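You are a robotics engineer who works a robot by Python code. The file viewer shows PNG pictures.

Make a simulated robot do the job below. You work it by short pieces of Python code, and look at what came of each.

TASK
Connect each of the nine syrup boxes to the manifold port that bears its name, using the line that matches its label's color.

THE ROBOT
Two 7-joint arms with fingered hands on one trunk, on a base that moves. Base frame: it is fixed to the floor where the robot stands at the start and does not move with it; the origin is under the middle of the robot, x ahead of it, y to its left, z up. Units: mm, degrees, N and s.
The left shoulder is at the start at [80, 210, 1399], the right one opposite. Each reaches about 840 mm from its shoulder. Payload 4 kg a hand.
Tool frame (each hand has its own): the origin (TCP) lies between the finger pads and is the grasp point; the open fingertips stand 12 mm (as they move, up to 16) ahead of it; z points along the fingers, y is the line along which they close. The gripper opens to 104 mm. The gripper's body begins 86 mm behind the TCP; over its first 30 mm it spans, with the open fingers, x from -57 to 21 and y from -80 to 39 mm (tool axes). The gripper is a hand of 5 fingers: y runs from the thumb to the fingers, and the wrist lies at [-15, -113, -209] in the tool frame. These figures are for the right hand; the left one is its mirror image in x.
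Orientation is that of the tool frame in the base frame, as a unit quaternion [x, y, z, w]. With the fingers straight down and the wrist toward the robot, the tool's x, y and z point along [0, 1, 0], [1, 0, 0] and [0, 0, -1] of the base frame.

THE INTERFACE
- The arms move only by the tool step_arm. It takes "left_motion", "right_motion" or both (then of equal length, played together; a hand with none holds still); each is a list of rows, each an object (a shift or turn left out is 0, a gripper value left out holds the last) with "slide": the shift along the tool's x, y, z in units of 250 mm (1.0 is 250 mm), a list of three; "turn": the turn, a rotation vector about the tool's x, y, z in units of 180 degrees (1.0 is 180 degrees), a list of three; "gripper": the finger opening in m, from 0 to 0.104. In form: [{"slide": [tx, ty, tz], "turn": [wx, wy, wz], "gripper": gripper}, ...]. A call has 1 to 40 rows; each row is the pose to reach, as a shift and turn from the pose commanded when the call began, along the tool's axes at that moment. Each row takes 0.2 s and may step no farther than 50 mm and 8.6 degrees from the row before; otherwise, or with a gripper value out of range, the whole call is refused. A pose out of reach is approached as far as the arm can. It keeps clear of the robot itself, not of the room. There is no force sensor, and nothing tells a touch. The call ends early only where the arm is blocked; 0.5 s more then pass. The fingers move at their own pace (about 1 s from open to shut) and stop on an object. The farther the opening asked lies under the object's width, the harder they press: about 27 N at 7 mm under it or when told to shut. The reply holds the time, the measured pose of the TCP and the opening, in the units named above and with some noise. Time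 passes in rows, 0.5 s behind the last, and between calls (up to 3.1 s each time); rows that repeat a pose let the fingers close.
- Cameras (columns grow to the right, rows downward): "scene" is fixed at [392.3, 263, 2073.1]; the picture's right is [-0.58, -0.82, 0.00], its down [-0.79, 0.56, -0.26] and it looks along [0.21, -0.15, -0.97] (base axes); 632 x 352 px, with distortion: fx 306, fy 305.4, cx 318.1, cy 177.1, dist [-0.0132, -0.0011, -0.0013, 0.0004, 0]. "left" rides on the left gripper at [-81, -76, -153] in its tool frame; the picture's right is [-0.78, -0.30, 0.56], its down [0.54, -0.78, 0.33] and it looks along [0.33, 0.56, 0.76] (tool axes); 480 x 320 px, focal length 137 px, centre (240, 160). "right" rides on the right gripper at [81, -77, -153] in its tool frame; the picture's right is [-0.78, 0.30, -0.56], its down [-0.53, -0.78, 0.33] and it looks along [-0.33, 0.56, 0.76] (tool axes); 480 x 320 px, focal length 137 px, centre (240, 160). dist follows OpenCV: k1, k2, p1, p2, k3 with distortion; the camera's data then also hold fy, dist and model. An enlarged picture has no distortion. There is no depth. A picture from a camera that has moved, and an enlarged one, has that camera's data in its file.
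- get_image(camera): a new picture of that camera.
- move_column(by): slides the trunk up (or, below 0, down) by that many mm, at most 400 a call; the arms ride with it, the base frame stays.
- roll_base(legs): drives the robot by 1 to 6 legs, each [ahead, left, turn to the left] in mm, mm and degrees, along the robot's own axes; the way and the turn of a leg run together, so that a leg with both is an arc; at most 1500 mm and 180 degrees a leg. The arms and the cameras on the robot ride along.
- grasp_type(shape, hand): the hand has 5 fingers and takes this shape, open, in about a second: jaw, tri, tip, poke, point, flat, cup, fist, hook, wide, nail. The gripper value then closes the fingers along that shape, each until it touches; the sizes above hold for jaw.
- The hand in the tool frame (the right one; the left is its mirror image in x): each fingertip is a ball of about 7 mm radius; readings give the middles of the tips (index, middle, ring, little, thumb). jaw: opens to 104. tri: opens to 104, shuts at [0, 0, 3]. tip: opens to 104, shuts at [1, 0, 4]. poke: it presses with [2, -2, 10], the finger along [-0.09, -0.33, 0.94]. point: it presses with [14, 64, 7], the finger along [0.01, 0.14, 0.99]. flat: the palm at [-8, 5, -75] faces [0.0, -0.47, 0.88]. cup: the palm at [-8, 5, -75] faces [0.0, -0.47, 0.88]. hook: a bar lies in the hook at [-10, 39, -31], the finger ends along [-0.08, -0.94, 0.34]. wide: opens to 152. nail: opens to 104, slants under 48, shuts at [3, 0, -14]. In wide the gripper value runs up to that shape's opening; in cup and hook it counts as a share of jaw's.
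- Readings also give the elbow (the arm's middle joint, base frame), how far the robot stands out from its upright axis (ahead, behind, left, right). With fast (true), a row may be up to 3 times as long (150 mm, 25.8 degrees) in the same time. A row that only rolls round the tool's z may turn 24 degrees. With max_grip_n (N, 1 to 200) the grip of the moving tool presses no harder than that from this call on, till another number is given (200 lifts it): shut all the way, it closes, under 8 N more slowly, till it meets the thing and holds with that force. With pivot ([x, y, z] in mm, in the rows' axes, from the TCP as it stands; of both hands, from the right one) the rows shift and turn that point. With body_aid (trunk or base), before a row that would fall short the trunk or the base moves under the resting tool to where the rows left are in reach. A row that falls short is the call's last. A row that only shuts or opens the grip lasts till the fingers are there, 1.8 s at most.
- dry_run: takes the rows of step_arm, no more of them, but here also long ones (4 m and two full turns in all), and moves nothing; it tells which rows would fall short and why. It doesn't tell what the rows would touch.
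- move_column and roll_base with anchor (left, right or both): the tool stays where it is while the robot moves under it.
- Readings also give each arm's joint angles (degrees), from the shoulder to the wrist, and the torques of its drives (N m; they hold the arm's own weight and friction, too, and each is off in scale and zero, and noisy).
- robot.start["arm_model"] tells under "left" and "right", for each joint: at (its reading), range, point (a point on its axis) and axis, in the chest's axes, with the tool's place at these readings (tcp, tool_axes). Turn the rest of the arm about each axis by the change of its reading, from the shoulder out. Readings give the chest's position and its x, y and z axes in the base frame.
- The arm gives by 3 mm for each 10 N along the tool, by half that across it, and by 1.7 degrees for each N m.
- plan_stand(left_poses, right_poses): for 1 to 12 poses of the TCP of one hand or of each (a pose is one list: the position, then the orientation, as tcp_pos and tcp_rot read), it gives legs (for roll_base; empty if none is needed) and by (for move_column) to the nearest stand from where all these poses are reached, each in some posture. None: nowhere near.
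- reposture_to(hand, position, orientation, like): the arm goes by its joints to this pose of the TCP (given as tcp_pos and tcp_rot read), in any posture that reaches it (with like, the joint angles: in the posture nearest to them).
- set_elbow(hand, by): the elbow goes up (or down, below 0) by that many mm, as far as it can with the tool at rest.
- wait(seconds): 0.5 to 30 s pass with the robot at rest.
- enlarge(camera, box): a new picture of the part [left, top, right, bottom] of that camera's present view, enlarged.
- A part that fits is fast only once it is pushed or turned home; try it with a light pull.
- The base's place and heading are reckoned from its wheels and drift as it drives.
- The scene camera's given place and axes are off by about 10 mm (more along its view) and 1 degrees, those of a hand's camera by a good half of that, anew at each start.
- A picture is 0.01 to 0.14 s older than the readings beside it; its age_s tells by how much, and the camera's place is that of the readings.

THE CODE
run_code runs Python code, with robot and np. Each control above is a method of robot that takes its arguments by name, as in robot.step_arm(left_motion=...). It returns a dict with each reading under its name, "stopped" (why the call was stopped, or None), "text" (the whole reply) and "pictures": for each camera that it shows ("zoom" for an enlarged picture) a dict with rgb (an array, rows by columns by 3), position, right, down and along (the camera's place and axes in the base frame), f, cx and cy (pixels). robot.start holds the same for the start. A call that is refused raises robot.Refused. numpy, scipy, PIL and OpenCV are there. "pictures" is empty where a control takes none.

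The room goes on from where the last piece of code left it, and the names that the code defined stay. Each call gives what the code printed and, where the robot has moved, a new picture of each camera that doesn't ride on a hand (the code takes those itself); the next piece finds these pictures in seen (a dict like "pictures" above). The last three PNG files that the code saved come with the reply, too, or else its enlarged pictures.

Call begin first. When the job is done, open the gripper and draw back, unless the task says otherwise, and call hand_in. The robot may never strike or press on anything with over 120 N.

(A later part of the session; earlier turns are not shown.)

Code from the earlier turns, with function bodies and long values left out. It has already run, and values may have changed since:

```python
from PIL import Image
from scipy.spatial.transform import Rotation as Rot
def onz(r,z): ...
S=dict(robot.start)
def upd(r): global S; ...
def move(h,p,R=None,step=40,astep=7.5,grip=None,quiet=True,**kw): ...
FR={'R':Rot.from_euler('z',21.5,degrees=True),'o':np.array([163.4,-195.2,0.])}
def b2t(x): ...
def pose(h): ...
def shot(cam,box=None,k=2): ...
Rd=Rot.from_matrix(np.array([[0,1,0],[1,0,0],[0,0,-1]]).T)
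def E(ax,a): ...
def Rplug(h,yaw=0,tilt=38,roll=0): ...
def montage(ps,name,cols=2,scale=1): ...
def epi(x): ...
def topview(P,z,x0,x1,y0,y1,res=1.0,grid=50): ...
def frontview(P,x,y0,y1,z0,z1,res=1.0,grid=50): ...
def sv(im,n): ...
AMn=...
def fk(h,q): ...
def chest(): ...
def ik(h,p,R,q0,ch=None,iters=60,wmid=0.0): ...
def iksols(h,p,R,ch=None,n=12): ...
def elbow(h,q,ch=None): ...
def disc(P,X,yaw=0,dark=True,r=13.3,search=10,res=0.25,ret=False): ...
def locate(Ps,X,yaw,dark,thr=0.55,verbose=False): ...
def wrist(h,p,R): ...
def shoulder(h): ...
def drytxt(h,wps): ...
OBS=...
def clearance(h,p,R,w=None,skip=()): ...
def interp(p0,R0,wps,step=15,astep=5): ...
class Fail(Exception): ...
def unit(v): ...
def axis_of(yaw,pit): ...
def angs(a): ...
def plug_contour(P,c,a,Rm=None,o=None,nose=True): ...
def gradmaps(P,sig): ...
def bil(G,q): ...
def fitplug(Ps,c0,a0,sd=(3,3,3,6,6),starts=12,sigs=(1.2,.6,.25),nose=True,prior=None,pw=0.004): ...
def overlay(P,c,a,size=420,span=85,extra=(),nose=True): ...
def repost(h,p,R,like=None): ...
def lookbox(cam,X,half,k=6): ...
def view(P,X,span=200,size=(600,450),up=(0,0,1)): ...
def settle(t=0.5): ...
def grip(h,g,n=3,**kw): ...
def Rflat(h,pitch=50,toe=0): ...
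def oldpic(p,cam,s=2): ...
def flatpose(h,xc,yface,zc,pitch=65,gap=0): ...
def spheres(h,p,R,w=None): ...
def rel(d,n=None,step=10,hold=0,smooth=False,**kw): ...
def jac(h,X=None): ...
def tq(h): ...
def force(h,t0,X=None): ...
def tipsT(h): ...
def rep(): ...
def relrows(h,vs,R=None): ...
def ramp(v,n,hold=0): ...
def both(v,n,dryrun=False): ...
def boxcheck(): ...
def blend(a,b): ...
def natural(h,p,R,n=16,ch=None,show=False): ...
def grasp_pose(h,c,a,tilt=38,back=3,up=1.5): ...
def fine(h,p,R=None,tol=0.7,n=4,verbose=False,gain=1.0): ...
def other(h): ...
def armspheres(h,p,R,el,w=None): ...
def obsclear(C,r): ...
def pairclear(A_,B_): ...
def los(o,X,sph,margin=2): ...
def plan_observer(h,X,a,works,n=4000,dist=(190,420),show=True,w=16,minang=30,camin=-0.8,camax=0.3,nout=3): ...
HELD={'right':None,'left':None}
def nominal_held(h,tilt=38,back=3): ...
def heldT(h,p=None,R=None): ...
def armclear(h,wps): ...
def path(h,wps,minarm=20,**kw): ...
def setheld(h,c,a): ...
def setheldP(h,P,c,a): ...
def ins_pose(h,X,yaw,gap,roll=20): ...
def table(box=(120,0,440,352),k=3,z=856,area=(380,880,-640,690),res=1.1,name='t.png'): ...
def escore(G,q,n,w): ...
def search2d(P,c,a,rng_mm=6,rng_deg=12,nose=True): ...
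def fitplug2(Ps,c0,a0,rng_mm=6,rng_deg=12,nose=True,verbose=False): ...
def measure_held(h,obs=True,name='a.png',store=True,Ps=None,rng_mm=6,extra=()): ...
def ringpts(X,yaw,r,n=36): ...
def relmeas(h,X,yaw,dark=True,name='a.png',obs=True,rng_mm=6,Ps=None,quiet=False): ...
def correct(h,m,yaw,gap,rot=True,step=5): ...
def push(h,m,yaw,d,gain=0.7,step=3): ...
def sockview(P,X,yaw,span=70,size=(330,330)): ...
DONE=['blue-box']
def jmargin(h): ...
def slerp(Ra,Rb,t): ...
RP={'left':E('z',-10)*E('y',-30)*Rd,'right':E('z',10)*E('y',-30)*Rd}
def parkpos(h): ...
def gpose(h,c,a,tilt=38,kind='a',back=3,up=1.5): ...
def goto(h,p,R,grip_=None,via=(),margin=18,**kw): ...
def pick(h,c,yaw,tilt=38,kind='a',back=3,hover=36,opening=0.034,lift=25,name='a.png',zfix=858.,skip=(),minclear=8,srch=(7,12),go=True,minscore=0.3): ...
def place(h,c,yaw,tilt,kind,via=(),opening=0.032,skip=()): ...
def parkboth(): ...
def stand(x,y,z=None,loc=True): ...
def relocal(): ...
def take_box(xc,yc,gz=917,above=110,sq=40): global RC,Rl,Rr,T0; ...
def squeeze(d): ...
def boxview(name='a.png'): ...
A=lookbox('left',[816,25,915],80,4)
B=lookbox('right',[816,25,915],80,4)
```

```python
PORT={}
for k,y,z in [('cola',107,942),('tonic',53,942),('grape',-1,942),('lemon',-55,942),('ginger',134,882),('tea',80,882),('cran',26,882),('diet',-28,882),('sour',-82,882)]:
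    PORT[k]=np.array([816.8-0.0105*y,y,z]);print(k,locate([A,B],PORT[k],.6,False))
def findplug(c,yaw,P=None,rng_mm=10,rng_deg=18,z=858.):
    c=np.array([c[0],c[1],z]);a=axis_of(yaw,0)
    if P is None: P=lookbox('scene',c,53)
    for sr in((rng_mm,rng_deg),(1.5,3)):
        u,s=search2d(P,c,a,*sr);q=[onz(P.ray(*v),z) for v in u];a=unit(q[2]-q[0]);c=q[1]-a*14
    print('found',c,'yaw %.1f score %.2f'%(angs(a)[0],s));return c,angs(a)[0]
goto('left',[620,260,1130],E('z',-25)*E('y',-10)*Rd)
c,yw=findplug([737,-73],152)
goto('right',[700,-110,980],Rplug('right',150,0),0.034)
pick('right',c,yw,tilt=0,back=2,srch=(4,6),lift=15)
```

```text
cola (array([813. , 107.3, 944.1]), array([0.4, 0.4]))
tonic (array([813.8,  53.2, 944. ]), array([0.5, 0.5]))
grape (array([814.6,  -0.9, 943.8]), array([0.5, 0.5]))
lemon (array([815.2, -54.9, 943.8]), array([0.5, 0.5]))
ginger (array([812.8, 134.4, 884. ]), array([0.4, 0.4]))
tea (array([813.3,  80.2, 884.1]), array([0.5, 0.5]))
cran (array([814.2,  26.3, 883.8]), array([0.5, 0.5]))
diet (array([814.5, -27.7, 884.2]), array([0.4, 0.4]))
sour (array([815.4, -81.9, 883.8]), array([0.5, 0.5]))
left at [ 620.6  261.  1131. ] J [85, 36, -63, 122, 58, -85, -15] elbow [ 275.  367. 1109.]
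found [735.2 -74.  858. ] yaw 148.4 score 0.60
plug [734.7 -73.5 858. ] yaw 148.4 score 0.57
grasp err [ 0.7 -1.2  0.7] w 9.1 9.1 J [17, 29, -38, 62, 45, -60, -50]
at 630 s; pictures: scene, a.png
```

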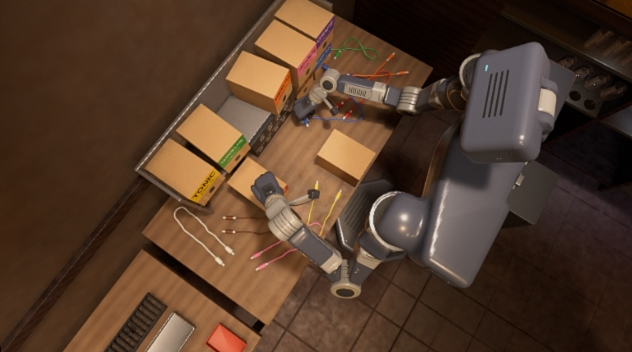

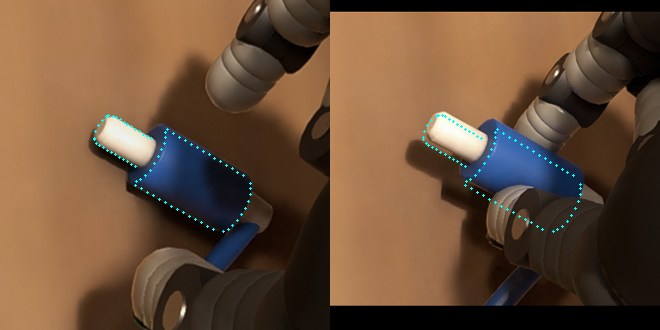

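```python
def regrasp(h,c,yaw,tilt0,kind0='a',tilt=38,via=(),back=3,skip=()):
    a=axis_of(yaw,0);c=np.array([c[0],c[1],858.])
    p0,R0=gpose(h,c,a,tilt0,kind0,back,1.5);p1,R1=gpose(h,c,a,tilt,'a',back,1.5)
    cl=clearance(h,p1,R1,34,('table',)+tuple(skip))
    if cl[0]<8: raise Fail('clearance %s'%(cl,))
    path(h,list(via)+[(p0+[0,0,12],R0)],step=20,astep=6,quiet=True,skip=skip)
    move(h,p0,R0,step=5);print('down',pose(h)[0]-p0)
    grip(h,0.021,4)
    move(h,p1+[0,0,1],R1,astep=6);grip(h,0.03,2)
    A=lookbox(h,c+a*8,40)
    for sr in((9,25),(1.5,3)):
        u,s=search2d(A,c,a,*sr);q=[onz(A.ray(*v),858) for v in u];a=unit(q[2]-q[0]);c=q[1]-a*14
    print('plug',c,'yaw %.1f score %.2f'%(angs(a)[0],s));ims=[overlay(A,c,a,size=330)];montage(ims,'a.png',1)
    if s<0.3 or abs(angs(a)[0]-yaw)>25: raise Fail('check the plug')
    pg,Rg=gpose(h,c,a,tilt,'a',back);fine(h,pg,Rg,tol=1.3,n=3,gain=.85);e=pose(h)[0]-pg
    grip(h,0.022,1);w=grip(h,0.0,4)
    HELD[h]=(Rg.inv().apply(c-pg),Rg.inv().apply(a))
    rel({h:[0,0,25]},step=8,hold=1)
    c1,a1=heldT(h);A=lookbox(h,c1+a1*8,40);ims.append(overlay(A,c1,a1,size=330));montage(ims,'a.png',2)
    print('grasp err',e,'w',w,S[h+'_gripper_width'])
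regrasp('right',[705,-125],58,0,via=[([705,-110,885],Rplug('right',100,0))])
```

```text
down [ 1.3 -1.5 -1.2]
plug [ 709.1 -116.9  858. ] yaw 37.8 score 0.24
Traceback (most recent call last):
  File "code73", line 22, in <module>
    regrasp('right',[705,-125],58,0,via=[([705,-110,885],Rplug('right',100,0))])
    ~~~~~~~^^^^^^^^^^^^^^^^^^^^^^^^^^^^^^^^^^^^^^^^^^^^^^^^^^^^^^^^^^^^^^^^^^^^^
  File "code73", line 15, in regrasp
    if s<0.3 or abs(angs(a)[0]-yaw)>25: raise Fail('check the plug')
                                        ^^^^^^^^^^^^^^^^^^^^^^^^^^^^
Fail: check the plug
at 640 s; pictures: scene, a.png
```

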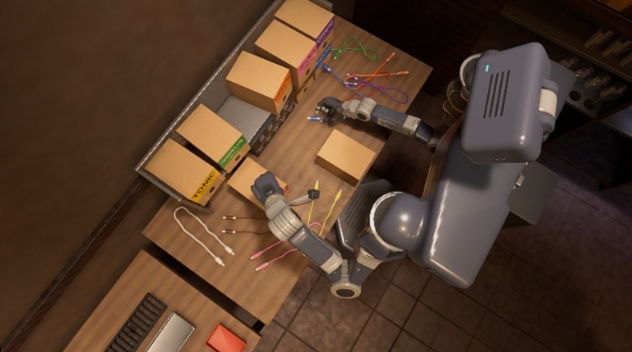

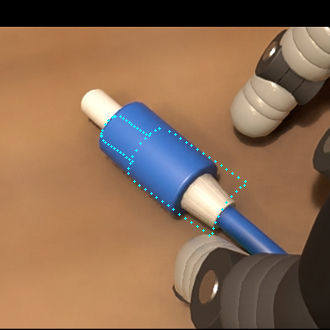

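```python
A=lookbox('right',[720,-105,858],40)
c,yw=findplug([718,-110],30,A,12,18)
rel({'right':[-5,-10,60]},step=15)
pg,Rg=gpose('left',c,axis_of(yw,0));print(clearance('left',pg,Rg,34,('table',)))
HELD['left']=nominal_held('left')
wi=ins_pose('left',PORT['sour'],.6,-14);print(clearance('left',*wi,9),wrist('left',*wi))
for ch in([230,-200,1310],[230,-260,1320],[200,-300,1320]):
    for p,R in((pg,Rg),wi):
        so=iksols('left',p,R,ch,10);print(ch,[(round(m_),q.round().tolist(),elbow('left',q,ch).round().tolist()) for m_,q in so[:1]])
```

```text
found [ 718.3 -110.5  858. ] yaw 32.0 score 0.54
(np.float64(41.1), 'cran', 20)
(np.float64(8.3), 'lower', 0) [ 658.2 -136.  1069.9]
[230, -200, 1310] []
[230, -200, 1310] [(31, [-3.0, 21.0, -27.0, 76.0, -24.0, -79.0, 141.0], [401.0, 13.0, 1025.0])]
[230, -260, 1320] [(8, [-43.0, 28.0, 17.0, 54.0, -55.0, -101.0, 164.0], [393.0, -139.0, 1046.0])]
[230, -260, 1320] [(43, [-5.0, 16.0, -12.0, 78.0, -27.0, -72.0, 129.0], [373.0, -52.0, 1027.0])]
[200, -300, 1320] [(8, [-21.0, 29.0, -11.0, 52.0, -42.0, -101.0, 164.0], [396.0, -133.0, 1048.0])]
[200, -300, 1320] [(46, [9.0, 21.0, -22.0, 73.0, -21.0, -69.0, 126.0], [367.0, -70.0, 1034.0])]
at 641 s; pictures: scene, 620_zoom.png
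```

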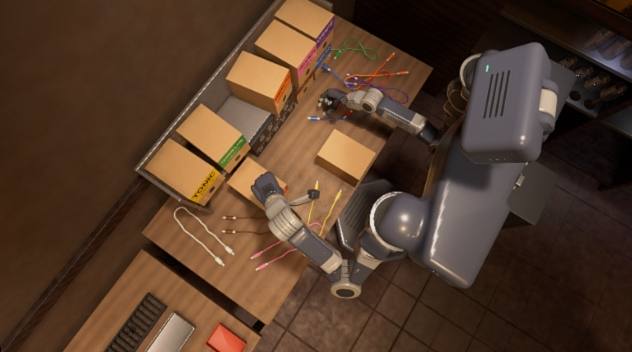

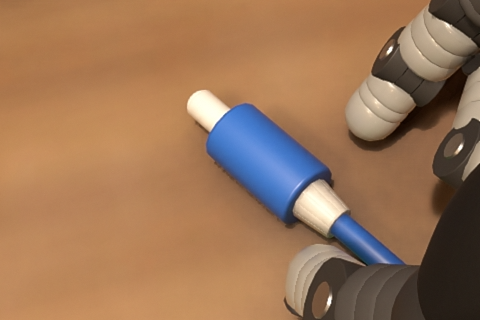

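```python
def close_on(h,c,a,pg,Rg,lift=25):
    move(h,pg+[0,0,20],Rg,step=12,astep=5);move(h,pg+[0,0,7],Rg,step=8);fine(h,pg+[0,0,6],Rg,tol=1.6,n=2,gain=.8)
    move(h,pg,Rg,step=5);e=pose(h)[0]-pg
    if abs(e[2])>1.5 or np.linalg.norm(e)>2.5: fine(h,pg,Rg,tol=1,n=1,gain=.7);e=pose(h)[0]-pg
    grip(h,0.022,1);w=grip(h,0.0,4)
    HELD[h]=(Rg.inv().apply(c-pg),Rg.inv().apply(a))
    rel({h:[0,0,lift]},step=8,hold=1)
    c1,a1=heldT(h);A=lookbox(h,c1+a1*8,40);montage([overlay(A,c1,a1,size=330)],'a.png',1)
    print('grasp err',e,'w',w,S[h+'_gripper_width'])
pg,Rg=gpose('right',c,axis_of(48,0));print(clearance('right',pg,Rg,30,('table',)))
close_on('right',c,axis_of(48,0),pg,Rg)
```

```text
(np.float64(19.2), 'diet', 19)
grasp err [-0.3  0.8  0.3] w 15.9 16.0
at 649 s; pictures: scene, a.png
```

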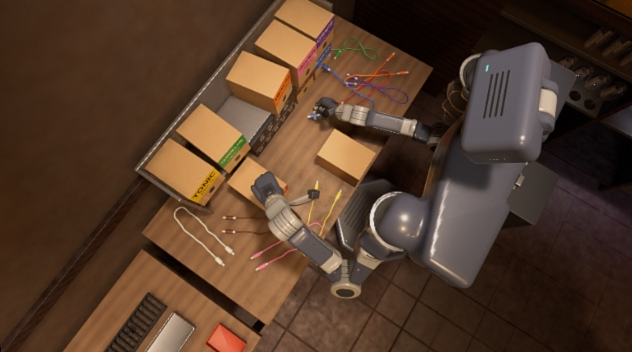

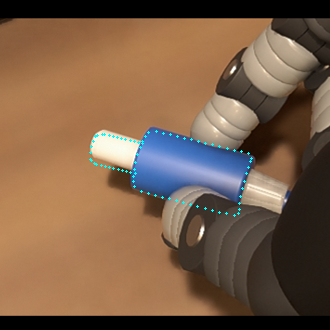

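```python
def approach(h,X,yaw,roll=20,gap=14,via=(),pre=(-25,0,25)):
    w1=ins_pose(h,X,yaw,gap,roll);w2=ins_pose(h,X,yaw,-14,roll)
    print('clear',clearance(h,*w1,12),clearance(h,*w2,12))
    wp=(w1[0]+pre,w1[1])
    goto(h,*wp,via=via,step=25,astep=6)
    t=drytxt(h,[w1,(w2[0]+axis_of(yaw,0)*14,w2[1])])
    if 'every row' not in t or jmargin(h)<14:
        print('  ',t[:100],S[h+'_joint angles']);q=natural(h,*w2,show=True)
        repost(h,*wp,ik(h,*wp,q)[0]);t=drytxt(h,[w1,(w2[0]+axis_of(yaw,0)*14,w2[1])])
        if 'every row' not in t: raise Fail(t)
    path(h,[w1],step=12,minclear=4)
    return w1,w2
def goobs(h,ob):
    for po,Ro in ob:
        p,R=pose(h)
        for via in([],[((p+po)/2+[-20,0,70],slerp(R,Ro,.6))],[(p+[-30,0,80],slerp(R,Ro,.3)),(po+[-30,0,90],Ro)]):
            try: path(h,via+[(po,Ro)],minclear=20);return True
            except Fail as e: print('   x',str(e)[:110])
    return False
X=PORT['sour']
w1,w2=approach('right',X,.6,via=[([725,-110,920],Rplug('right',30,38,12))])
grip('left',0.0,1)
ob=plan_observer('left',X-[8,0,0],axis_of(.6,0),[w1,w2],dist=(200,400),nout=4)
goobs('left',ob)
m=relmeas('right',X,.6,dark=False)
```

```text
clear (np.float64(20.6), 'table', 10) (np.float64(7.5), 'ginger', 20)
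right at [769.1 -83.6 886.2] err [-1.3  0.4 -0. ] ang 0.2 clear (np.float64(20.6), 'table', 10) J [-6, 25, -36, 64, -22, -75, 153] elbow [ 391. -221. 1080.]
  obs [ 708.  118. 1092.] cam [561. 154. 978.] ang 58 D 356 [  73.   52. -132.   91.   56.   51.  -80.]
  obs [ 775.  114. 1099.] cam [ 621.  215. 1054.] ang 52 D 392 [  56.   31.  -61.   73.  124.  -59. -135.]
  obs [ 799.  118. 1043.] cam [ 613.   88. 1025.] ang 44 D 297 [ 52.   7. -64.  90.  32.  -9. -69.]
  obs [ 807.  102. 1087.] cam [ 673.  232. 1052.] ang 54 D 382 [  56.   41.  -76.   82.  103.  -41. -154.]
   x left hand would fall short: row 2 (row 2: joint 7 at its end (1 is at the shoulder); short by 7.0 mm and 4.0 d
left at [ 707.3  118.2 1091.3] err [-1.1  0.2 -0.8] ang 0.4 clear (np.float64(48.7), 'cola', 20) J [76, 50, -131, 92, -130, -48, 102] elbow [ 316.  430. 1175.]
gap 12.7 left 0.8 up -1.0 | yaw 2.1 pitch 0.1 | disc [0.92, 0.84] plug [0.43, 0.44] res [ 0.   0.1 -0.1 -0.   0.   0. ] shift [[1.0, 1.9, 0.3], [-1.0, 0.1, -2.7]] held [2.4 2.5 7.9] w 15.9
at 665 s; pictures: scene, a.png
```

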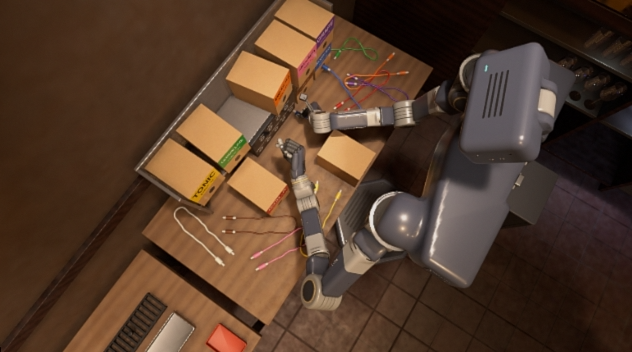

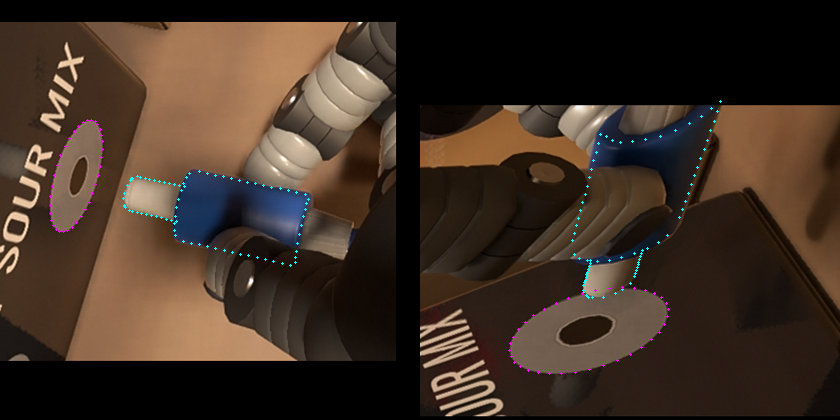

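```python
def align(h,X,yaw,dark,m=None,tol=1.0,obs=True):
    if m is None: m=relmeas(h,X,yaw,dark,name=None,obs=obs)
    for it in range(6):
        if max(abs(m['lat']),abs(m['up']),abs(m['gap']-5))>14: raise Fail('far off')
        lat=np.hypot(m['lat'],m['up']);ang=np.hypot(m['dyaw'],m['pitch'])
        if m['gap']<3.6 and lat<tol+0.1*it and ang<4.5: return m
        if ang>3 or m['gap']>6: correct(h,m,yaw,4 if ang>3 else 3,rot=ang>2)
        else: push(h,m,yaw,max(-2,m['gap']-2),gain=.75)
        m=relmeas(h,X,yaw,dark,name=None,obs=obs,rng_mm=5)
    return m
def seat(h,X,yaw,m,fmax=23,name='a.png'):
    n=axis_of(yaw,0);t0=tq(h);p0=pose(h)[0];g0=m['gap']
    ims=[overlay(P,m['c'],m['a'],size=330,extra=[ringpts(X,yaw,13.3)]) for P in m['Ps']]
    def st():
        F=force(h,t0,heldT(h)[0]);d=(pose(h)[0]-p0)@n-g0;return F@n,d,F
    push(h,m,yaw,g0+5,gain=.5,step=2.5);f,d,F=st();log=[(round(f),round(d,1))]
    if f<5 or d>3:
        for i in range(9):
            push(h,None,yaw,3);f,d,F=st();log.append((round(f),round(d,1)))
            if f>fmax or (f>15 and d>13.2) or d>22 or (f>8 and d<3.5): break
    print('push (N, depth)',[(int(a),float(b)) for a,b in log],'F',F)
    ims.append(sockview(lookbox(h,X-n*14,40),X,yaw));ims.append(view(lookbox(other(h),X-n*14,40),X-n*14,70,(330,330)))
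    montage(ims,name,4);SEAT.update(h=h,X=X,yaw=yaw,t0=t0)
SEAT={}
def release(pull=True,up=((-12,0,22),(-25,0,45)),name='a.png',opening=0.029):
    h,X,yaw,t0=SEAT['h'],SEAT['X'],SEAT['yaw'],SEAT['t0'];n=axis_of(yaw,0)
    def f(): return force(h,t0,heldT(h)[0])@n
    p0=pose(h)[0];log=[f()]
    push(h,None,yaw,-max(0,log[0])*0.5);log.append(f())
    if pull:
        for i in range(3):
            if log[-1]<-4: break
            push(h,None,yaw,-2.2);log.append(f())
    print('pull',np.round(log,1).tolist(),'moved %.1f'%((pose(h)[0]-p0)@n))
    ims=[sockview(lookbox(h,X-n*14,40),X,yaw)]
    if pull: push(h,None,yaw,min(5,max(0,-log[-1])*0.5))
    grip(h,opening,5)
    for v in up: rel({h:E('z',yaw).apply(v)},step=10)
    HELD[h]=None
    ims.append(sockview(lookbox(h,X-n*14,40),X,yaw));ims.append(view(lookbox(other(h),X-n*14,40),X-n*14,90,(330,330)))
    montage(ims,name,3)
m=align('right',X,.6,False,m);seat('right',X,.6,m)
```

```text
gap 2.9 left 1.3 up -1.0 | yaw 3.4 pitch 0.3 | disc [0.76, 0.75] plug [0.46, 0.46] res [-0.3  0.1 -0.1 -0.1 -0.3  0. ] shift [[1.2, 1.6, 0.3], [-1.0, 0.1, -2.7]] held [-0.3  2.7  7.7] w 15.9
gap 4.4 left 0.7 up 0.1 | yaw 0.8 pitch 0.0 | disc [0.81, 0.77] plug [0.46, 0.39] res [ 0. -0. -0. -0. -0.  0.] shift [[0.8, 0.8, 0.2], [-1.0, 0.1, -2.7]] held [-0.8  1.6  8.6] w 15.9
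gap 1.7 left -0.1 up -0.5 | yaw 0.1 pitch -0.1 | disc [0.78, 0.72] plug [0.46, 0.41] res [-0.  0.  0.  0. -0. -0.] shift [[1.0, 0.9, 0.3], [-1.0, 0.1, -2.7]] held [-0.4  1.6  8.2] w 16.0
push (N, depth) [(5, 3.0), (3, 7.0), (8, 9.3), (12, 9.7), (10, 13.9), (15, 14.3), (19, 15.2)] F [19.3  0.7 -6.1]
at 676 s; pictures: scene, a.png
```

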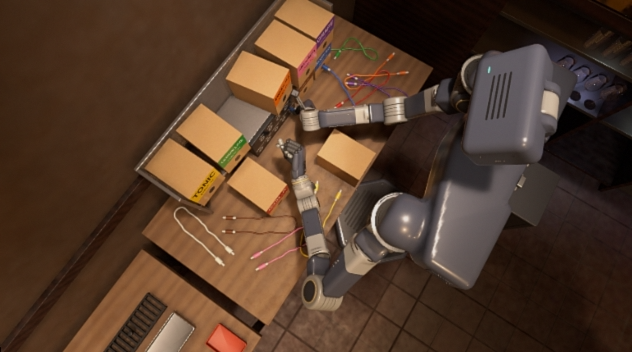

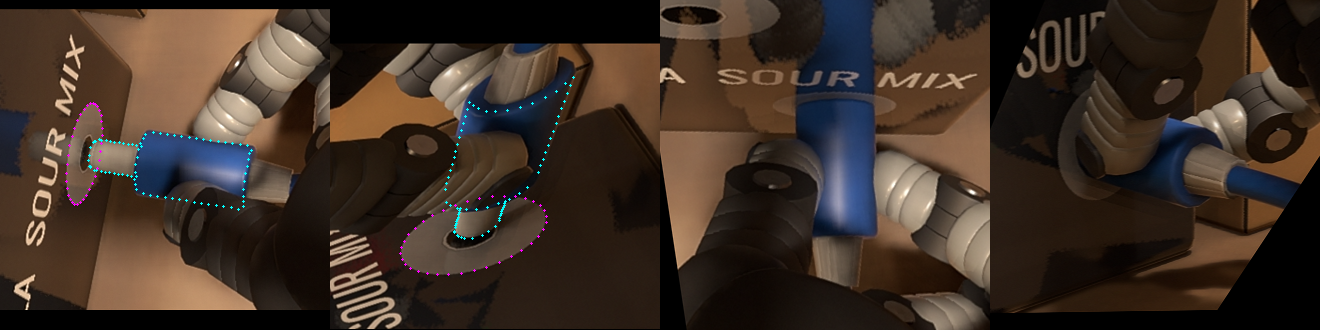

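```python
release();DONE.append('blue-port')
p,R=pose('right');goto('right',p+[-60,-120,120],slerp(R,RP['right'],.4))
goto('right',parkpos('right'),RP['right'])
p,R=pose('left');goto('left',parkpos('left')+[0,250,0],RP['left'],via=[(p+[-30,40,100],R)])
SC=table(k=3)
```

```text
pull [19.3, 1.2, -2.3, -7.5] moved -3.7
  (reposture: left hand would fall short: row 2, 3 (row 2: the arm would meet the robot's body; short by )
left at [ 578.8  638.1 1241.1] J [85, 62, -14, 60, 80, -94, -59] elbow [ 293.  452. 1200.]
at 693 s; pictures: scene, a.png, t.png
```

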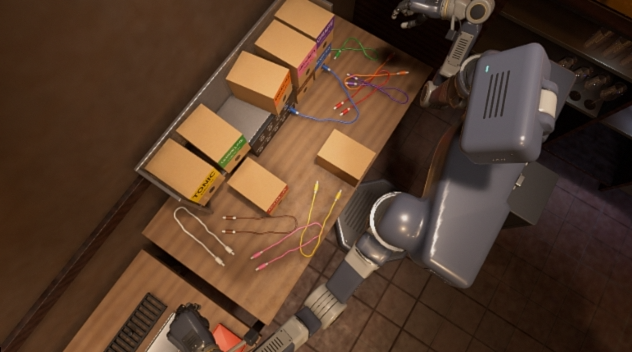

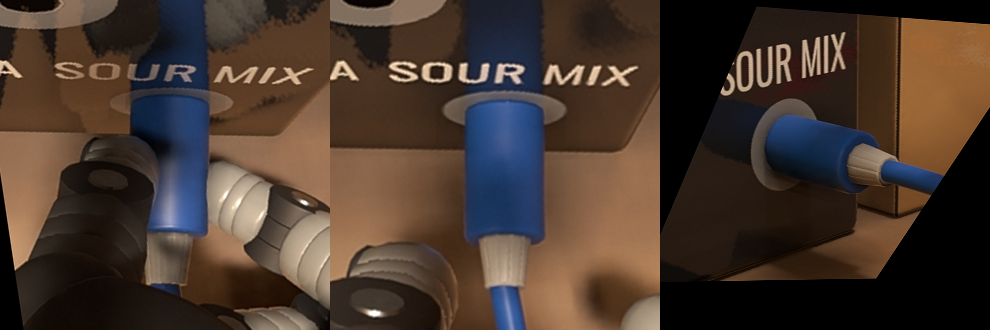

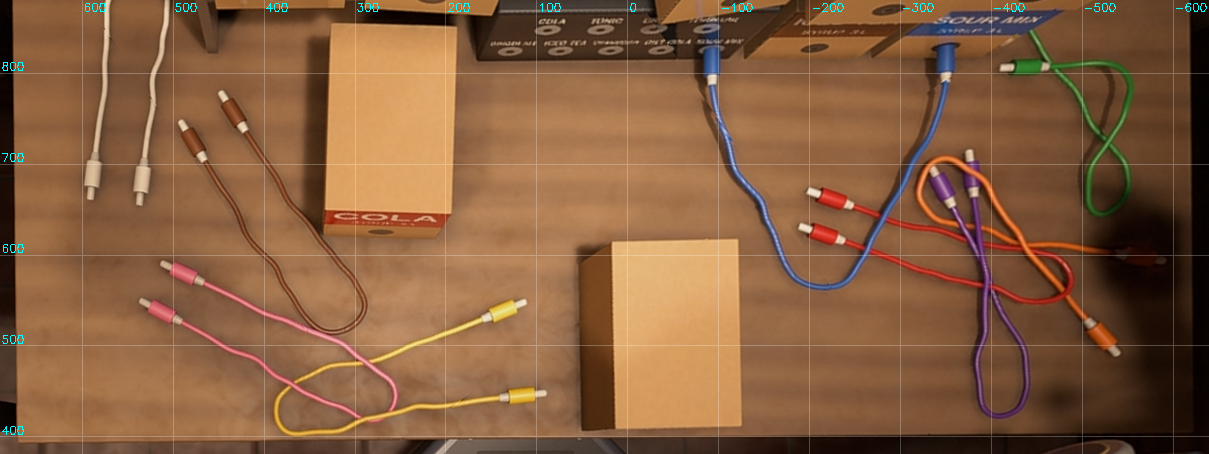

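```python
goto('left',[330,650,1130],E('z',20)*E('y',0)*Rd)
A=shot('left',None,2).save('a.png');print(A.pos)
```

```text
[ 288.3  550.8 1275.6]
at 695 s; pictures: scene, a.png
```

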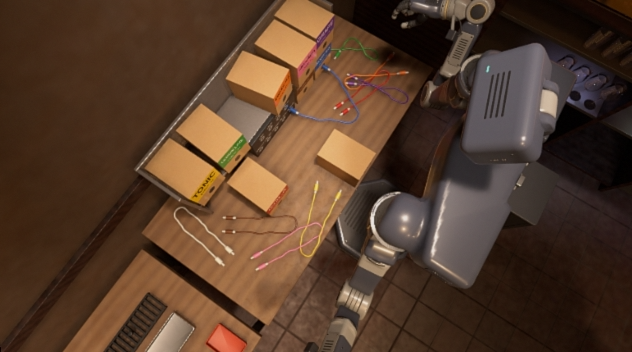

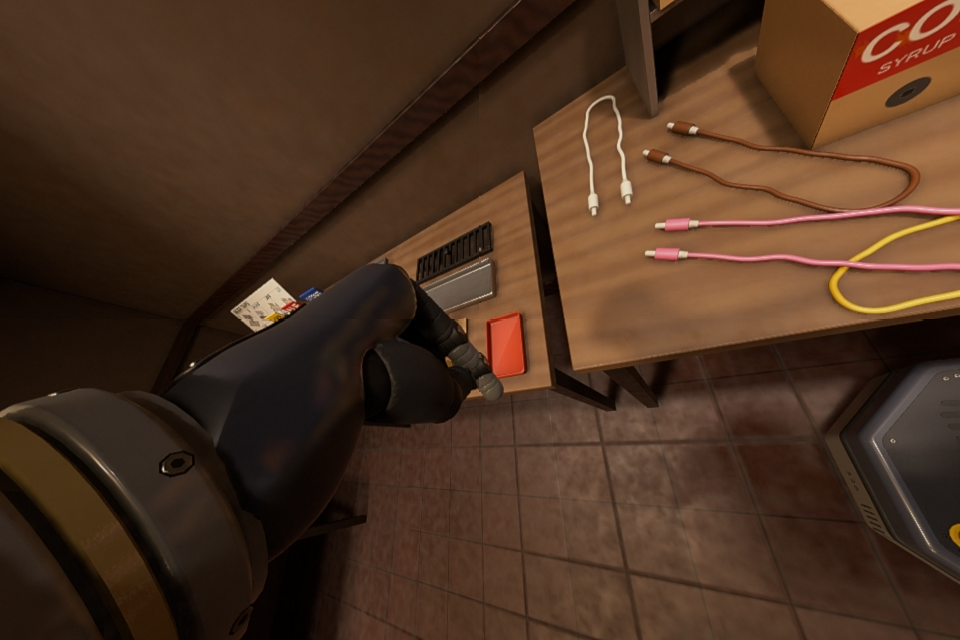

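```python
print('leg feet',onz(A.ray(653,406),0),onz(A.ray(610,409),0))
print('base corners',[ (onz(A.ray(*uv),30)-chest()[0])[:2].round() for uv in[(826,437),(875,530),(885,375)]])
def chq(ch):
    if ch is None: return chest()
    return np.array(ch[:3],float),E('z',ch[3] if len(ch)>3 else 0).as_matrix()
def ik(h,p,R,q0,ch=None,iters=60,wmid=0.0):
    c,Rc=chq(ch)
    pt=Rc.T@(np.array(p,float)-c);Rt=Rc.T@R.as_matrix();q=np.array(q0,float);rg=AMn[h]['rg']
    for it in range(iters):
        pp,RR,P,Ax=fk(h,q)
        e=np.r_[pt-pp,200*Rot.from_matrix(Rt@RR.T).as_rotvec()]
        if np.linalg.norm(e)<0.3:return q,True
        J=np.r_[np.cross(Ax,pp-P).T,200*Ax.T]
        dq=np.degrees(J.T@np.linalg.solve(J@J.T+100*np.eye(6),e));dq*=min(1,20/np.abs(dq).max())
        q=np.clip(q+dq,rg[:,0]+4,rg[:,1]-4)
    return q,False
def elbow(h,q,ch=None):
    c,Rc=chq(ch);return c+Rc@fk(h,q)[2][3]
def natural(h,p,R,n=16,ch=None,show=False):
    c,Rc=chq(ch);s=1 if h=='left' else -1;best=[]
    for m_,q in iksols(h,p,R,ch,n):
        e=fk(h,q)[2][3];ew=c+Rc@e
        sc=min(m_,35)-0.25*max(0,200-s*e[1])*(e[0]<260)-0.05*max(0,e[2]+150)-0.1*max(0,abs(q[2])-80)-30*(q[5]>0)-0.3*max(0,1000-ew[2])
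        sp=armspheres(h,p,R,ew);sc-=max(0,40-obsclear(sp[0][-7:-2],sp[1][-7:-2]))
        best.append((sc,m_,q,ew))
    best.sort(key=lambda a:-a[0])
    if show:
        for b in best[:show]: print('   ',round(b[0]),round(b[1]),b[2].round(),b[3].round())
    return best[0][2] if best else None
HELD['right']=nominal_held('right')
T_=[gpose('right',[722,480,858],axis_of(31,0)),gpose('right',[755,435,858],axis_of(31,0)),gpose('right',[582,490,858],axis_of(62,0)),gpose('right',[538,515,858],axis_of(62,0)),ins_pose('right',PORT['tea'],.6,-14),ins_pose('right',PORT['diet'],.6,-14)]
for ch in([170,310,1330,0],[170,300,1330,25]):
    print(ch)
    for p,R in T_: print(p,clearance('right',p,R,34,('table',)),end='');natural('right',p,R,10,ch,1) is None and print()
```

```text
leg feet [414.3 630.7   0. ] [414.9 785.2   0. ]
base corners [array([ 96., 244.]), array([-117.,  239.]), array([247.,  79.])]
[170, 310, 1330, 0]
[717.4 477.2 862.5] (np.float64(68.9), 'cola', 15)    10 10 [-44.  56. -79.  17.  12. -67. 162.] [ 437.  256. 1159.]
[750.4 432.2 862.5] (np.float64(23.9), 'cola', 15)    18 18 [-36.  48. -52.  26. -16. -66. 154.] [ 432.  211. 1122.]
[579.5 485.3 862.5] (np.float64(75.7), 'cola', 15)    33 35 [-19.  25. -67.  68. -29. -66. 137.] [ 366.  120. 1055.]
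[535.5 510.3 862.5] (np.float64(122.6), 'cola', 15)    27 35 [-37.  20. -49.  67. -36. -69. 137.] [ 331.  142. 1045.]
[796.6  78.8 884.8] (np.float64(9.7), 'lower', 0)    32 52 [ -3.  25.  -2.  65. -25. -62. 120.] [ 357.  105. 1050.]
[797.8 -29.2 884.8] (np.float64(1.7), 'ginger', 20)    35 46 [ 43.  36. -60.  63.   2. -59. 126.] [ 361.  -29. 1083.]
[170, 300, 1330, 25]
[717.4 477.2 862.5] (np.float64(68.9), 'cola', 15)    17 19 [-14.  31. -41.  52. -31. -83. 153.] [ 448.  219. 1065.]
[750.4 432.2 862.5] (np.float64(23.9), 'cola', 15)    27 27 [ -7.  25. -34.  58. -38. -77. 145.] [ 431.  193. 1052.]
[579.5 485.3 862.5] (np.float64(75.7), 'cola', 15)    35 43 [ -3.   1. -46.  83. -49. -65. 129.] [ 330.  126. 1030.]
[535.5 510.3 862.5] (np.float64(122.6), 'cola', 15)    33 33 [ -4.   7. -60.  80. -45. -76. 139.] [ 361.  139. 1031.]
[796.6  78.8 884.8] (np.float64(9.7), 'lower', 0)    35 52 [ 34.   9.  -9.  84. -21. -63. 112.] [ 357.  134. 1031.]
[797.8 -29.2 884.8] (np.float64(1.7), 'ginger', 20)    25 59 [ 22.  15.  30.  80. -14. -56.  84.] [ 389.  155. 1036.]
at 695 s; pictures: none, as the robot has not moved
```

```python
def heading(): return S['robot x, y, heading'][2]-FR['R'].as_euler('zyx',degrees=True)[0]
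def parkpos(h,fw=360,side=400):
    c=chest()[0];v=E('z',heading()).apply([fw,side if h=='left' else -side,0]);return np.array([c[0]+v[0],c[1]+v[1],max(1230,c[2]-110)])
def park(h,**kw):
    p,R=pose(h);Rp_=E('z',heading())*RP[h]
    if p[2]<1100: goto(h,[min(p[0],690),p[1],1130],R)
    goto(h,parkpos(h,**kw),Rp_)
def stand(x,y,z=None,hd=0,loc=True,**kw):
    c=chest()[0]
    if z is not None and z>c[2]+5: upd(robot.move_column(by=float(z-c[2]),**kw))
    h0=heading();d=E('z',-h0).apply([x-c[0],y-c[1],0]);t=hd-h0
    if abs(t)>2:
        th=np.radians(t);k=(th/2)/np.sin(th/2);d=E('z',-t/2).apply(d)*k      # an arc whose chord is the wanted shift
    if np.linalg.norm(d)>10 or abs(t)>2: upd(robot.roll_base(legs=[[float(d[0]),float(d[1]),float(t) if abs(t)>2 else 0.]],**kw))
    c=chest()[0]
    if z is not None and z<c[2]-5: upd(robot.move_column(by=float(z-c[2]),**kw))
    if loc: relocal()
    print('chest',chest()[0],'heading %.1f'%heading())
def goto(h,p,R,grip_=None,via=(),margin=18,**kw):
    try: path(h,list(via)+[(p,R)],grip=grip_,quiet=True,**kw)
    except Fail as e:
        if 'fall short' not in str(e): raise
        print('  (reposture:',str(e)[:90],')')
        q=natural(h,p,R)
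        if q is None: raise
        if via:
            try: path(h,list(via)[:1],grip=grip_,quiet=True,**kw)
            except Fail: pass
        if min(clearance(h,*pose(h))[0],clearance(h,p,R)[0])<45: raise Fail('too near things for a reposture; '+str(e))
        repost(h,p,R,q)
    c,Rc=chest();e=Rc.T@(b2t(S[h+'_elbow'])-c)
    if jmargin(h)<margin or (e[1]*(1 if h=='left' else -1)<90 and e[0]<200):
        q=natural(h,p,R)
        if q is not None and np.abs(q-np.array(S[h+'_joint angles'])).max()>25 and clearance(h,p,R)[0]>45: repost(h,p,R,q)
park('left',side=330);park('right',fw=330,side=350)
stand(170,320,1330,0,loc=False)
stand(170,320,1330,25)
print(pose('left')[0],pose('right')[0],S['stands out'])
```

```text
chest [ 169.3  317.  1329.1] heading 0.5
drift [-0.29, -2.37, 0.09] n 197 med 0.15
chest [ 170.4  322.6 1329.1] heading 24.6
[ 363.1  772.5 1221.3] [ 616.6  138.7 1219.1] [385.0, 270.0, 427.0, 450.0]
at 705 s; pictures: scene, 699_zoom.png, 700_zoom.png
```

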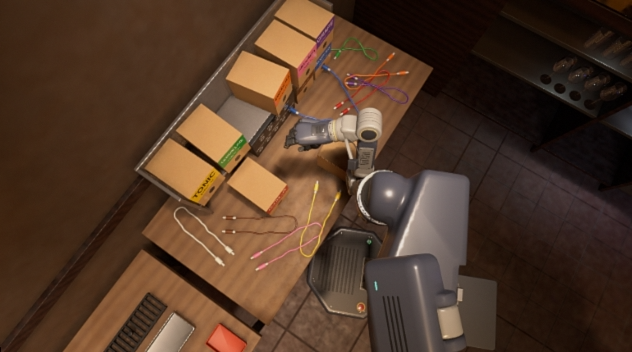

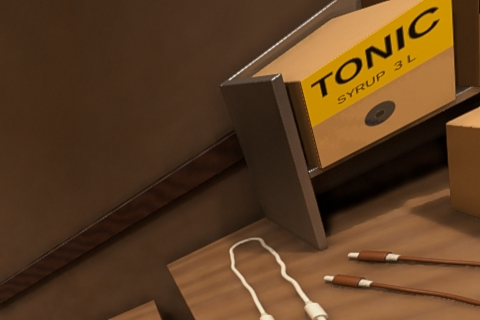

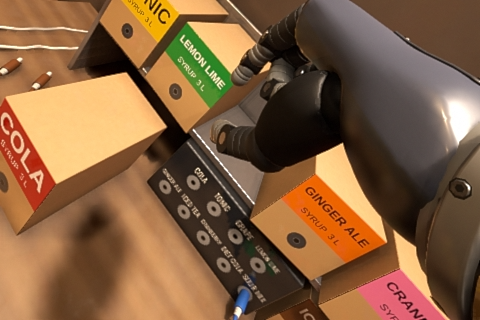

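```python
c,yw=findplug([755,435],31)
goto('right',[690,420,1040],Rplug('right',yw,40),0.034,via=[([620,300,1130],Rplug('right',60,35))])
pick('right',c,yw,tilt=40,srch=(5,8))
```

```text
found [755.4 433.3 858. ] yaw 32.5 score 0.55
Traceback (most recent call last):
  File "code82", line 3, in <module>
    goto('right',[690,420,1040],Rplug('right',yw,40),0.034,via=[([620,300,1130],Rplug('right',60,35))])
    ~~~~^^^^^^^^^^^^^^^^^^^^^^^^^^^^^^^^^^^^^^^^^^^^^^^^^^^^^^^^^^^^^^^^^^^^^^^^^^^^^^^^^^^^^^^^^^^^^^^
  File "code81", line 21, in goto
    try: path(h,list(via)+[(p,R)],grip=grip_,quiet=True,**kw)
         ~~~~^^^^^^^^^^^^^^^^^^^^^^^^^^^^^^^^^^^^^^^^^^^^^^^^
  File "code44", line 12, in path
    if min(ac)<minarm: raise Fail('arm clearance (other arm, room) %s'%(ac,))
                       ^^^^^^^^^^^^^^^^^^^^^^^^^^^^^^^^^^^^^^^^^^^^^^^^^^^^^^
Fail: arm clearance (other arm, room) (280, 12)
at 705 s; pictures: 703_zoom.png, 704_zoom.png, 705_zoom.png
```

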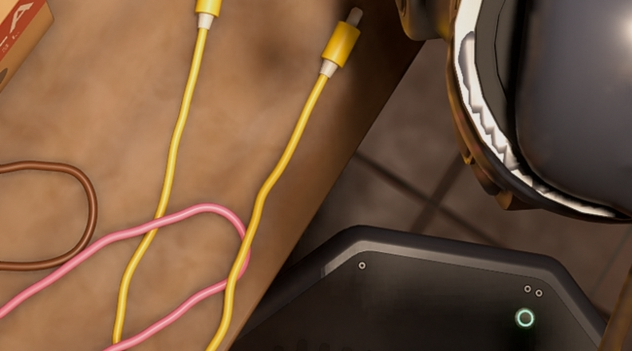

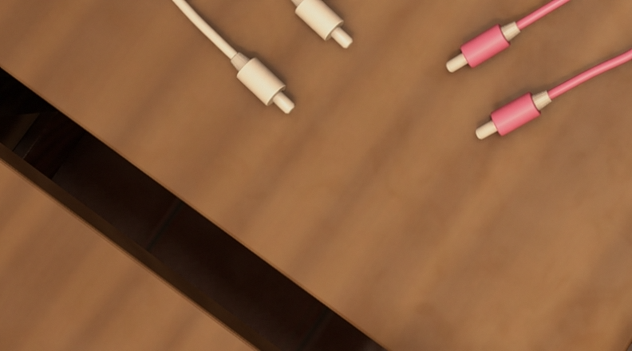

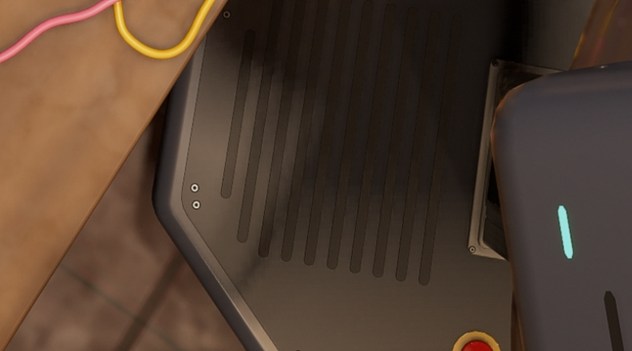

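```python
def nopic(): Image.fromarray(np.zeros((8,8,3),np.uint8)).save('n.png')
_lb=lookbox
def lookbox(cam,X,half,k=6):
    if cam=='scene' and k==6: half=min(half,52.6)
    return _lb(cam,X,half,k)
upd(robot.move_column(by=55))
goto('right',[690,420,1040],Rplug('right',yw,40),0.034,via=[([620,300,1130],Rplug('right',60,35))])
pick('right',c,yw,tilt=40,srch=(5,8))
```

```text
(reposture: right hand would fall short: row 1, 2, 3 (row 1: the arm would meet the robot's body; shor )
right at [ 690.7  420.1 1039.6] J [-20, 12, -15, 95, -47, -90, 124] elbow [ 366.  191. 1090.]
plug [756. 430. 858.] yaw 33.7 score 0.51
grasp err [ 1.  -1.4  0.9] w 7.8 8.4 J [-16, 17, -14, 59, -51, -65, 143]
at 720 s; pictures: scene, a.png
```

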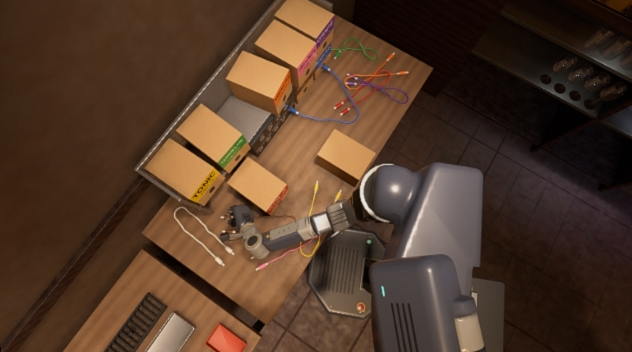

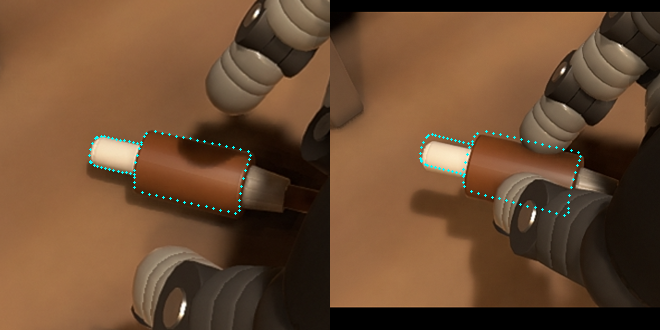

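```python
def ins_pose(h,X,yaw,gap,roll=20):
    n=axis_of(yaw,0);s=1 if h=='right' else -1
    R0=Rplug(h,yaw,39,s*roll);a=R0.apply(HELD[h][1]);ax=np.cross(a,n)
    R=Rot.from_rotvec(unit(ax)*np.arcsin(np.linalg.norm(ax)))*R0 if np.linalg.norm(ax)>1e-6 else R0
    return np.array(X)-n*(gap+28)-R.apply(HELD[h][0]),R
X=PORT['tea']
path('right',[([700,420,1030],Rplug('right',25,40,10)),([665,280,1035],Rplug('right',5,40,20)),([690,110,1020],Rplug('right',-10,40,20))],step=25,astep=5)
w1,w2=approach('right',X,.6,roll=20)
ob=plan_observer('left',X-[8,0,0],axis_of(.6,0),[w1,w2],dist=(200,480),nout=4)
A=shot('right',None,1).save('a.png')
```

```text
right at [ 691.4  107.5 1021. ] err [ 1.4 -2.5  1. ] ang 0.4 clear (np.float64(14.7), 'cola', 15) J [4, -6, 14, 114, -28, -84, 124] elbow [ 282.  152. 1088.]
clear (np.float64(18.7), 'table', 10) (np.float64(9.8), 'lower', 0)
right at [768.3  78.9 887.5] err [-0.2  0.9  1.4] ang 0.1 clear (np.float64(18.7), 'table', 10) J [10, 3, 22, 81, -23, -50, 111] elbow [ 322.  172. 1087.]
  obs [ 705.  280. 1049.] cam [ 521.  253. 1015.] ang 48 D 360 [-15.  32. -75.  58.  82.  44. -70.]
  obs [ 640.  332. 1061.] cam [ 456.  289. 1050.] ang 47 D 443 [  56.  -21.  -93.   86.   48.    0. -101.]
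  obs [700. 426. 975.] cam [ 681.  375. 1157.] ang 41 D 422 [-13.  51. -49.  50.  34. -67.  35.]
  obs [ 693.  409. 1002.] cam [ 560.  349. 1122.] ang 41 D 438 [  1.  38. -65.  77.   8. -49.  25.]
at 728 s; pictures: scene, a.png
```

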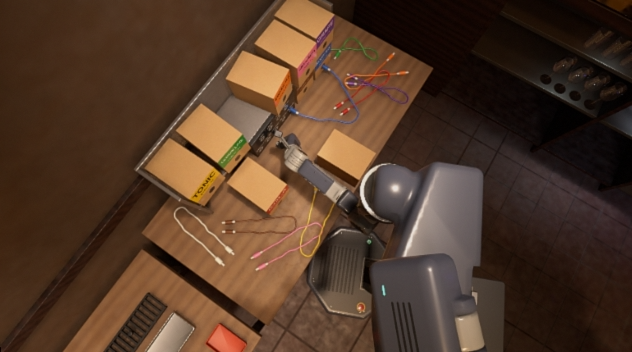

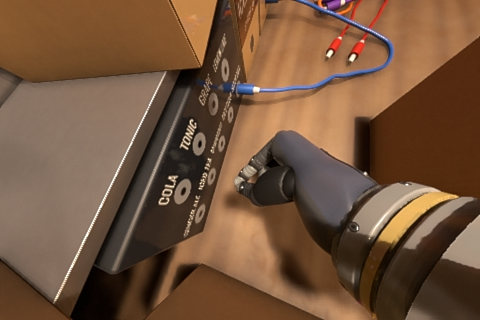

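```python
print(S['right_gripper_width'],S['right_fingertips'])
HELD['right']=None
grip('right',0.034,2)
pg,Rg=gpose('right',[740,75,858],axis_of(0,0),40)
print(clearance('right',pg,Rg,34,('table',)))
path('right',[(pg+[0,0,20],Rg)],step=10,minclear=2)
move('right',pg+[0,0,5],Rg,step=5);t0=tq('right')
for i in range(8):
    rel({'right':[0,0,-1.5]},hold=1);F=force('right',t0)
    print('tcp-pg %.1f'%(pose('right')[0]-pg)[2],'tips z',tipsT('right')[[0,4],2],'F',F)
    if F[2]<-5: break
rel({'right':[0,0,40]},step=10)
c,yw=findplug([755,433],32,rng_mm=20,rng_deg=25)
SC=lookbox('scene',[700,430,858],52);sv(topview(SC,858,480,820,250,620,0.8,50),'a.png')
```

```text
0.0 [[2.1, 1.5, 3.7], [-7.6, -1.7, -59.1], [-25.1, -4.7, -64.9], [-36.8, -6.0, -71.0], [-4.0, -2.3, 1.6]]
(np.float64(-12.2), 'cola', 19)
right at [733.4  75.9 882.8] err [-1.2  0.9  0.4] ang 0.2 clear (np.float64(3.1), 'cola', 19) J [3, -3, 15, 79, -53, -55, 135] elbow [ 295.  155. 1086.]
tcp-pg 3.4 tips z [862.6 863.7] F [ 1.6 -0.4 -1.2]
tcp-pg 2.9 tips z [862.1 863.2] F [ 0.8  0.  -0.4]
tcp-pg 0.5 tips z [859.7 860.8] F [ 0.7 -0.  -0.3]
tcp-pg 0.3 tips z [859.5 860.4] F [-0.2  0.3 -0.7]
tcp-pg 0.2 tips z [859.4 860.3] F [ 1.2  0.3 -3.9]
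tcp-pg -1.3 tips z [857.9 859.6] F [-1.5  0.8 -3.1]
tcp-pg -1.5 tips z [857.7 859.1] F [-0.2  0.8 -6.6]
found [746.9 448.6 858. ] yaw 39.0 score 0.54
at 737 s; pictures: scene, a.png
```

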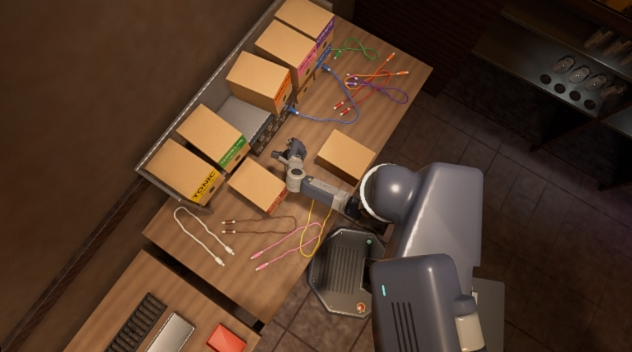

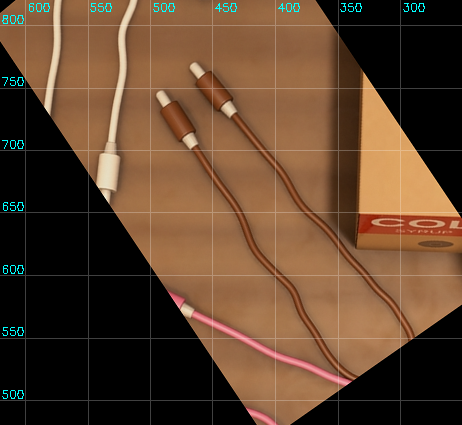

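```python
path('right',[([715,70,1060],Rplug('right',10,40,10))],minclear=3)
goto('right',[690,420,1040],Rplug('right',yw,40),0.034,via=[([680,270,1060],Rplug('right',20,40,10))])
c,a=pick('right',c,yw,tilt=40,srch=(5,8),go=False)
pg,Rg=gpose('right',c,a,40);print(clearance('right',pg,Rg,34,('table',)))
move('right',pg+[0,0,20],Rg,step=12);move('right',pg+[0,0,7],Rg,step=8);fine('right',pg+[0,0,5],Rg,tol=1.6,n=2,gain=.8);t0=tq('right')
for i in range(9):
    rel({'right':[0,0,-1.5]},hold=1);F=force('right',t0)
    print('tcp-pg',(pose('right')[0]-pg),'tips z',tipsT('right')[[0,4],2],'F',F)
    if F[2]<-5: break
A=lookbox('right',c,40);montage([overlay(A,c,a)],'a.png',1)
```

```text
right at [ 713.8   70.1 1059.8] err [-1.2  0.1 -0.2] ang 0.3 clear (np.float64(28.8), 'cola', 18) J [10, -4, 23, 118, -17, -73, 89] elbow [ 288.  159. 1089.]
plug [749.1 444.6 858. ] yaw 40.1 score 0.50
(np.float64(24.4), 'cola', 15)
tcp-pg [-0.2  0.2  2.4] tips z [861.7 862.3] F [ 0.9 -0.  -0.4]
tcp-pg [0.1 0.1 1.2] tips z [860.5 861.1] F [ 0.6 -0.4 -0.1]
tcp-pg [0.7 0.2 0.2] tips z [859.5 860.1] F [-1.3 -1.   0.7]
tcp-pg [ 0.8  0.1 -0.2] tips z [859.1 860.1] F [ 1.8  0.1 -3.4]
tcp-pg [-0.2  0.6 -0.6] tips z [858.6 860.2] F [ 0.1 -1.1 -3.9]
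tcp-pg [-0.1  0.7 -0.5] tips z [858.8 860.2] F [ 1.1  0.3 -6.1]
at 750 s; pictures: scene, a.png
```

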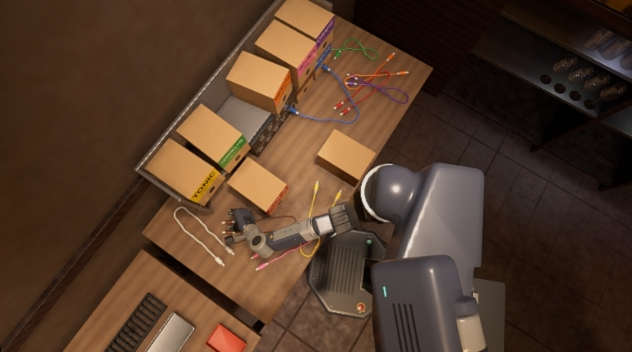

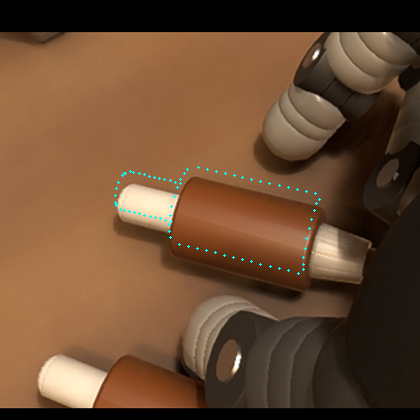

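```python
for tilt in(20,34):
    pg,Rg=gpose('right',c,a,tilt)
    cl=clearance('right',pg,Rg,34,('table',));print(tilt,cl)
    if cl[0]<8: continue
    rel({'right':[0,0,10]},step=5)
    move('right',pg+[0,0,7],Rg,step=8,astep=5);fine('right',pg+[0,0,4],Rg,tol=1.6,n=2,gain=.8);t0=tq('right')
    for i in range(9):
        rel({'right':[0,0,-1.5]},hold=1);F=force('right',t0)
        print('  tips z',tipsT('right')[[0,4],2],'Fz %.1f'%F[2])
        if F[2]<-5: break
nopic()
```

```text
20 (np.float64(33.9), 'cola', 14)
  tips z [861.6 861.9] Fz 0.3
  tips z [861.  861.3] Fz 1.8
  tips z [860.  860.3] Fz -0.9
  tips z [859.8 860.1] Fz -3.5
  tips z [859.5 860. ] Fz -4.4
  tips z [858.6 860.3] Fz -8.0
34 (np.float64(27.0), 'cola', 14)
  tips z [864.1 865.5] Fz 1.4
  tips z [862.2 863.5] Fz 0.6
  tips z [860.8 862.2] Fz 1.2
  tips z [860.5 860.4] Fz -1.0
  tips z [860.2 859.7] Fz -0.4
  tips z [861.1 861.9] Fz -3.7
  tips z [860.8 861.7] Fz -5.3
at 764 s; pictures: scene, n.png
```

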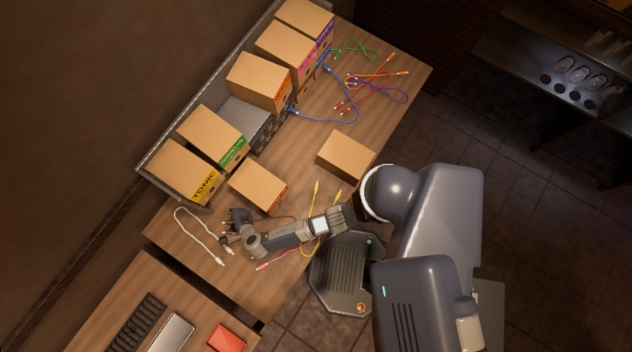

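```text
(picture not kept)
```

```python
def touchdown(h,pg,Rg,f=-2.5):
    move(h,pg+[0,0,9],Rg,step=8,astep=5);fine(h,pg+[0,0,5],Rg,tol=1.5,n=2,gain=.8);t0=tq(h)
    rel({h:[0,0,-3]},hold=1)
    for i in range(7):
        rel({h:[0,0,-1.3]},hold=1);F=force(h,t0)
        if F[2]<f: break
    return F[2],pose(h)[0]-pg
def wt(h): t=np.array(S[h+'_fingertips'])[[0,4]];return 'w %.1f tips %s'%(S[h+'_gripper_width'],t.tolist())
rel({'right':[0,0,8]},step=5)
A=lookbox('right',c,40);c,yw=findplug(c,angs(a)[0],A,6,8,z=860);a=axis_of(yw,0);c[2]=858
pg,Rg=gpose('right',c,a,39);print(touchdown('right',pg,Rg))
ims=[]
def snap(h='right'):
    p,R=pose(h);ims.append(view(lookbox(h,p,40),p+R.apply([0,0,4]),60,(260,260),up=R.apply([1,0,0])))
snap();grip('right',0.022,1);grip('right',0.0,4,max_grip_n=12);print(wt('right'));snap()
grip('right',0.0,4,max_grip_n=200);print(wt('right'));snap()
HELD['right']=(Rg.inv().apply(c-pg),Rg.inv().apply(a))
rel({'right':[0,0,25]},step=8,hold=1);print(wt('right'));snap()
settle(4);print(wt('right'));snap()
montage(ims,'a.png',5)
```

```text
found [746.1 445.4 860. ] yaw 39.1 score 0.53
(np.float64(-4.424234425880568), array([-0.1, -0. , -0.3]))
w 20.0 tips [[1.9, 13.5, 2.3], [1.1, -14.4, 1.8]]
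w 17.5 tips [[0.6, 12.2, 2.5], [0.7, -12.9, 2.0]]
w 17.4 tips [[0.6, 12.2, 2.5], [0.7, -12.9, 2.0]]
w 17.4 tips [[0.6, 12.2, 2.5], [0.7, -12.9, 2.0]]
at 777 s; pictures: scene, a.png
```

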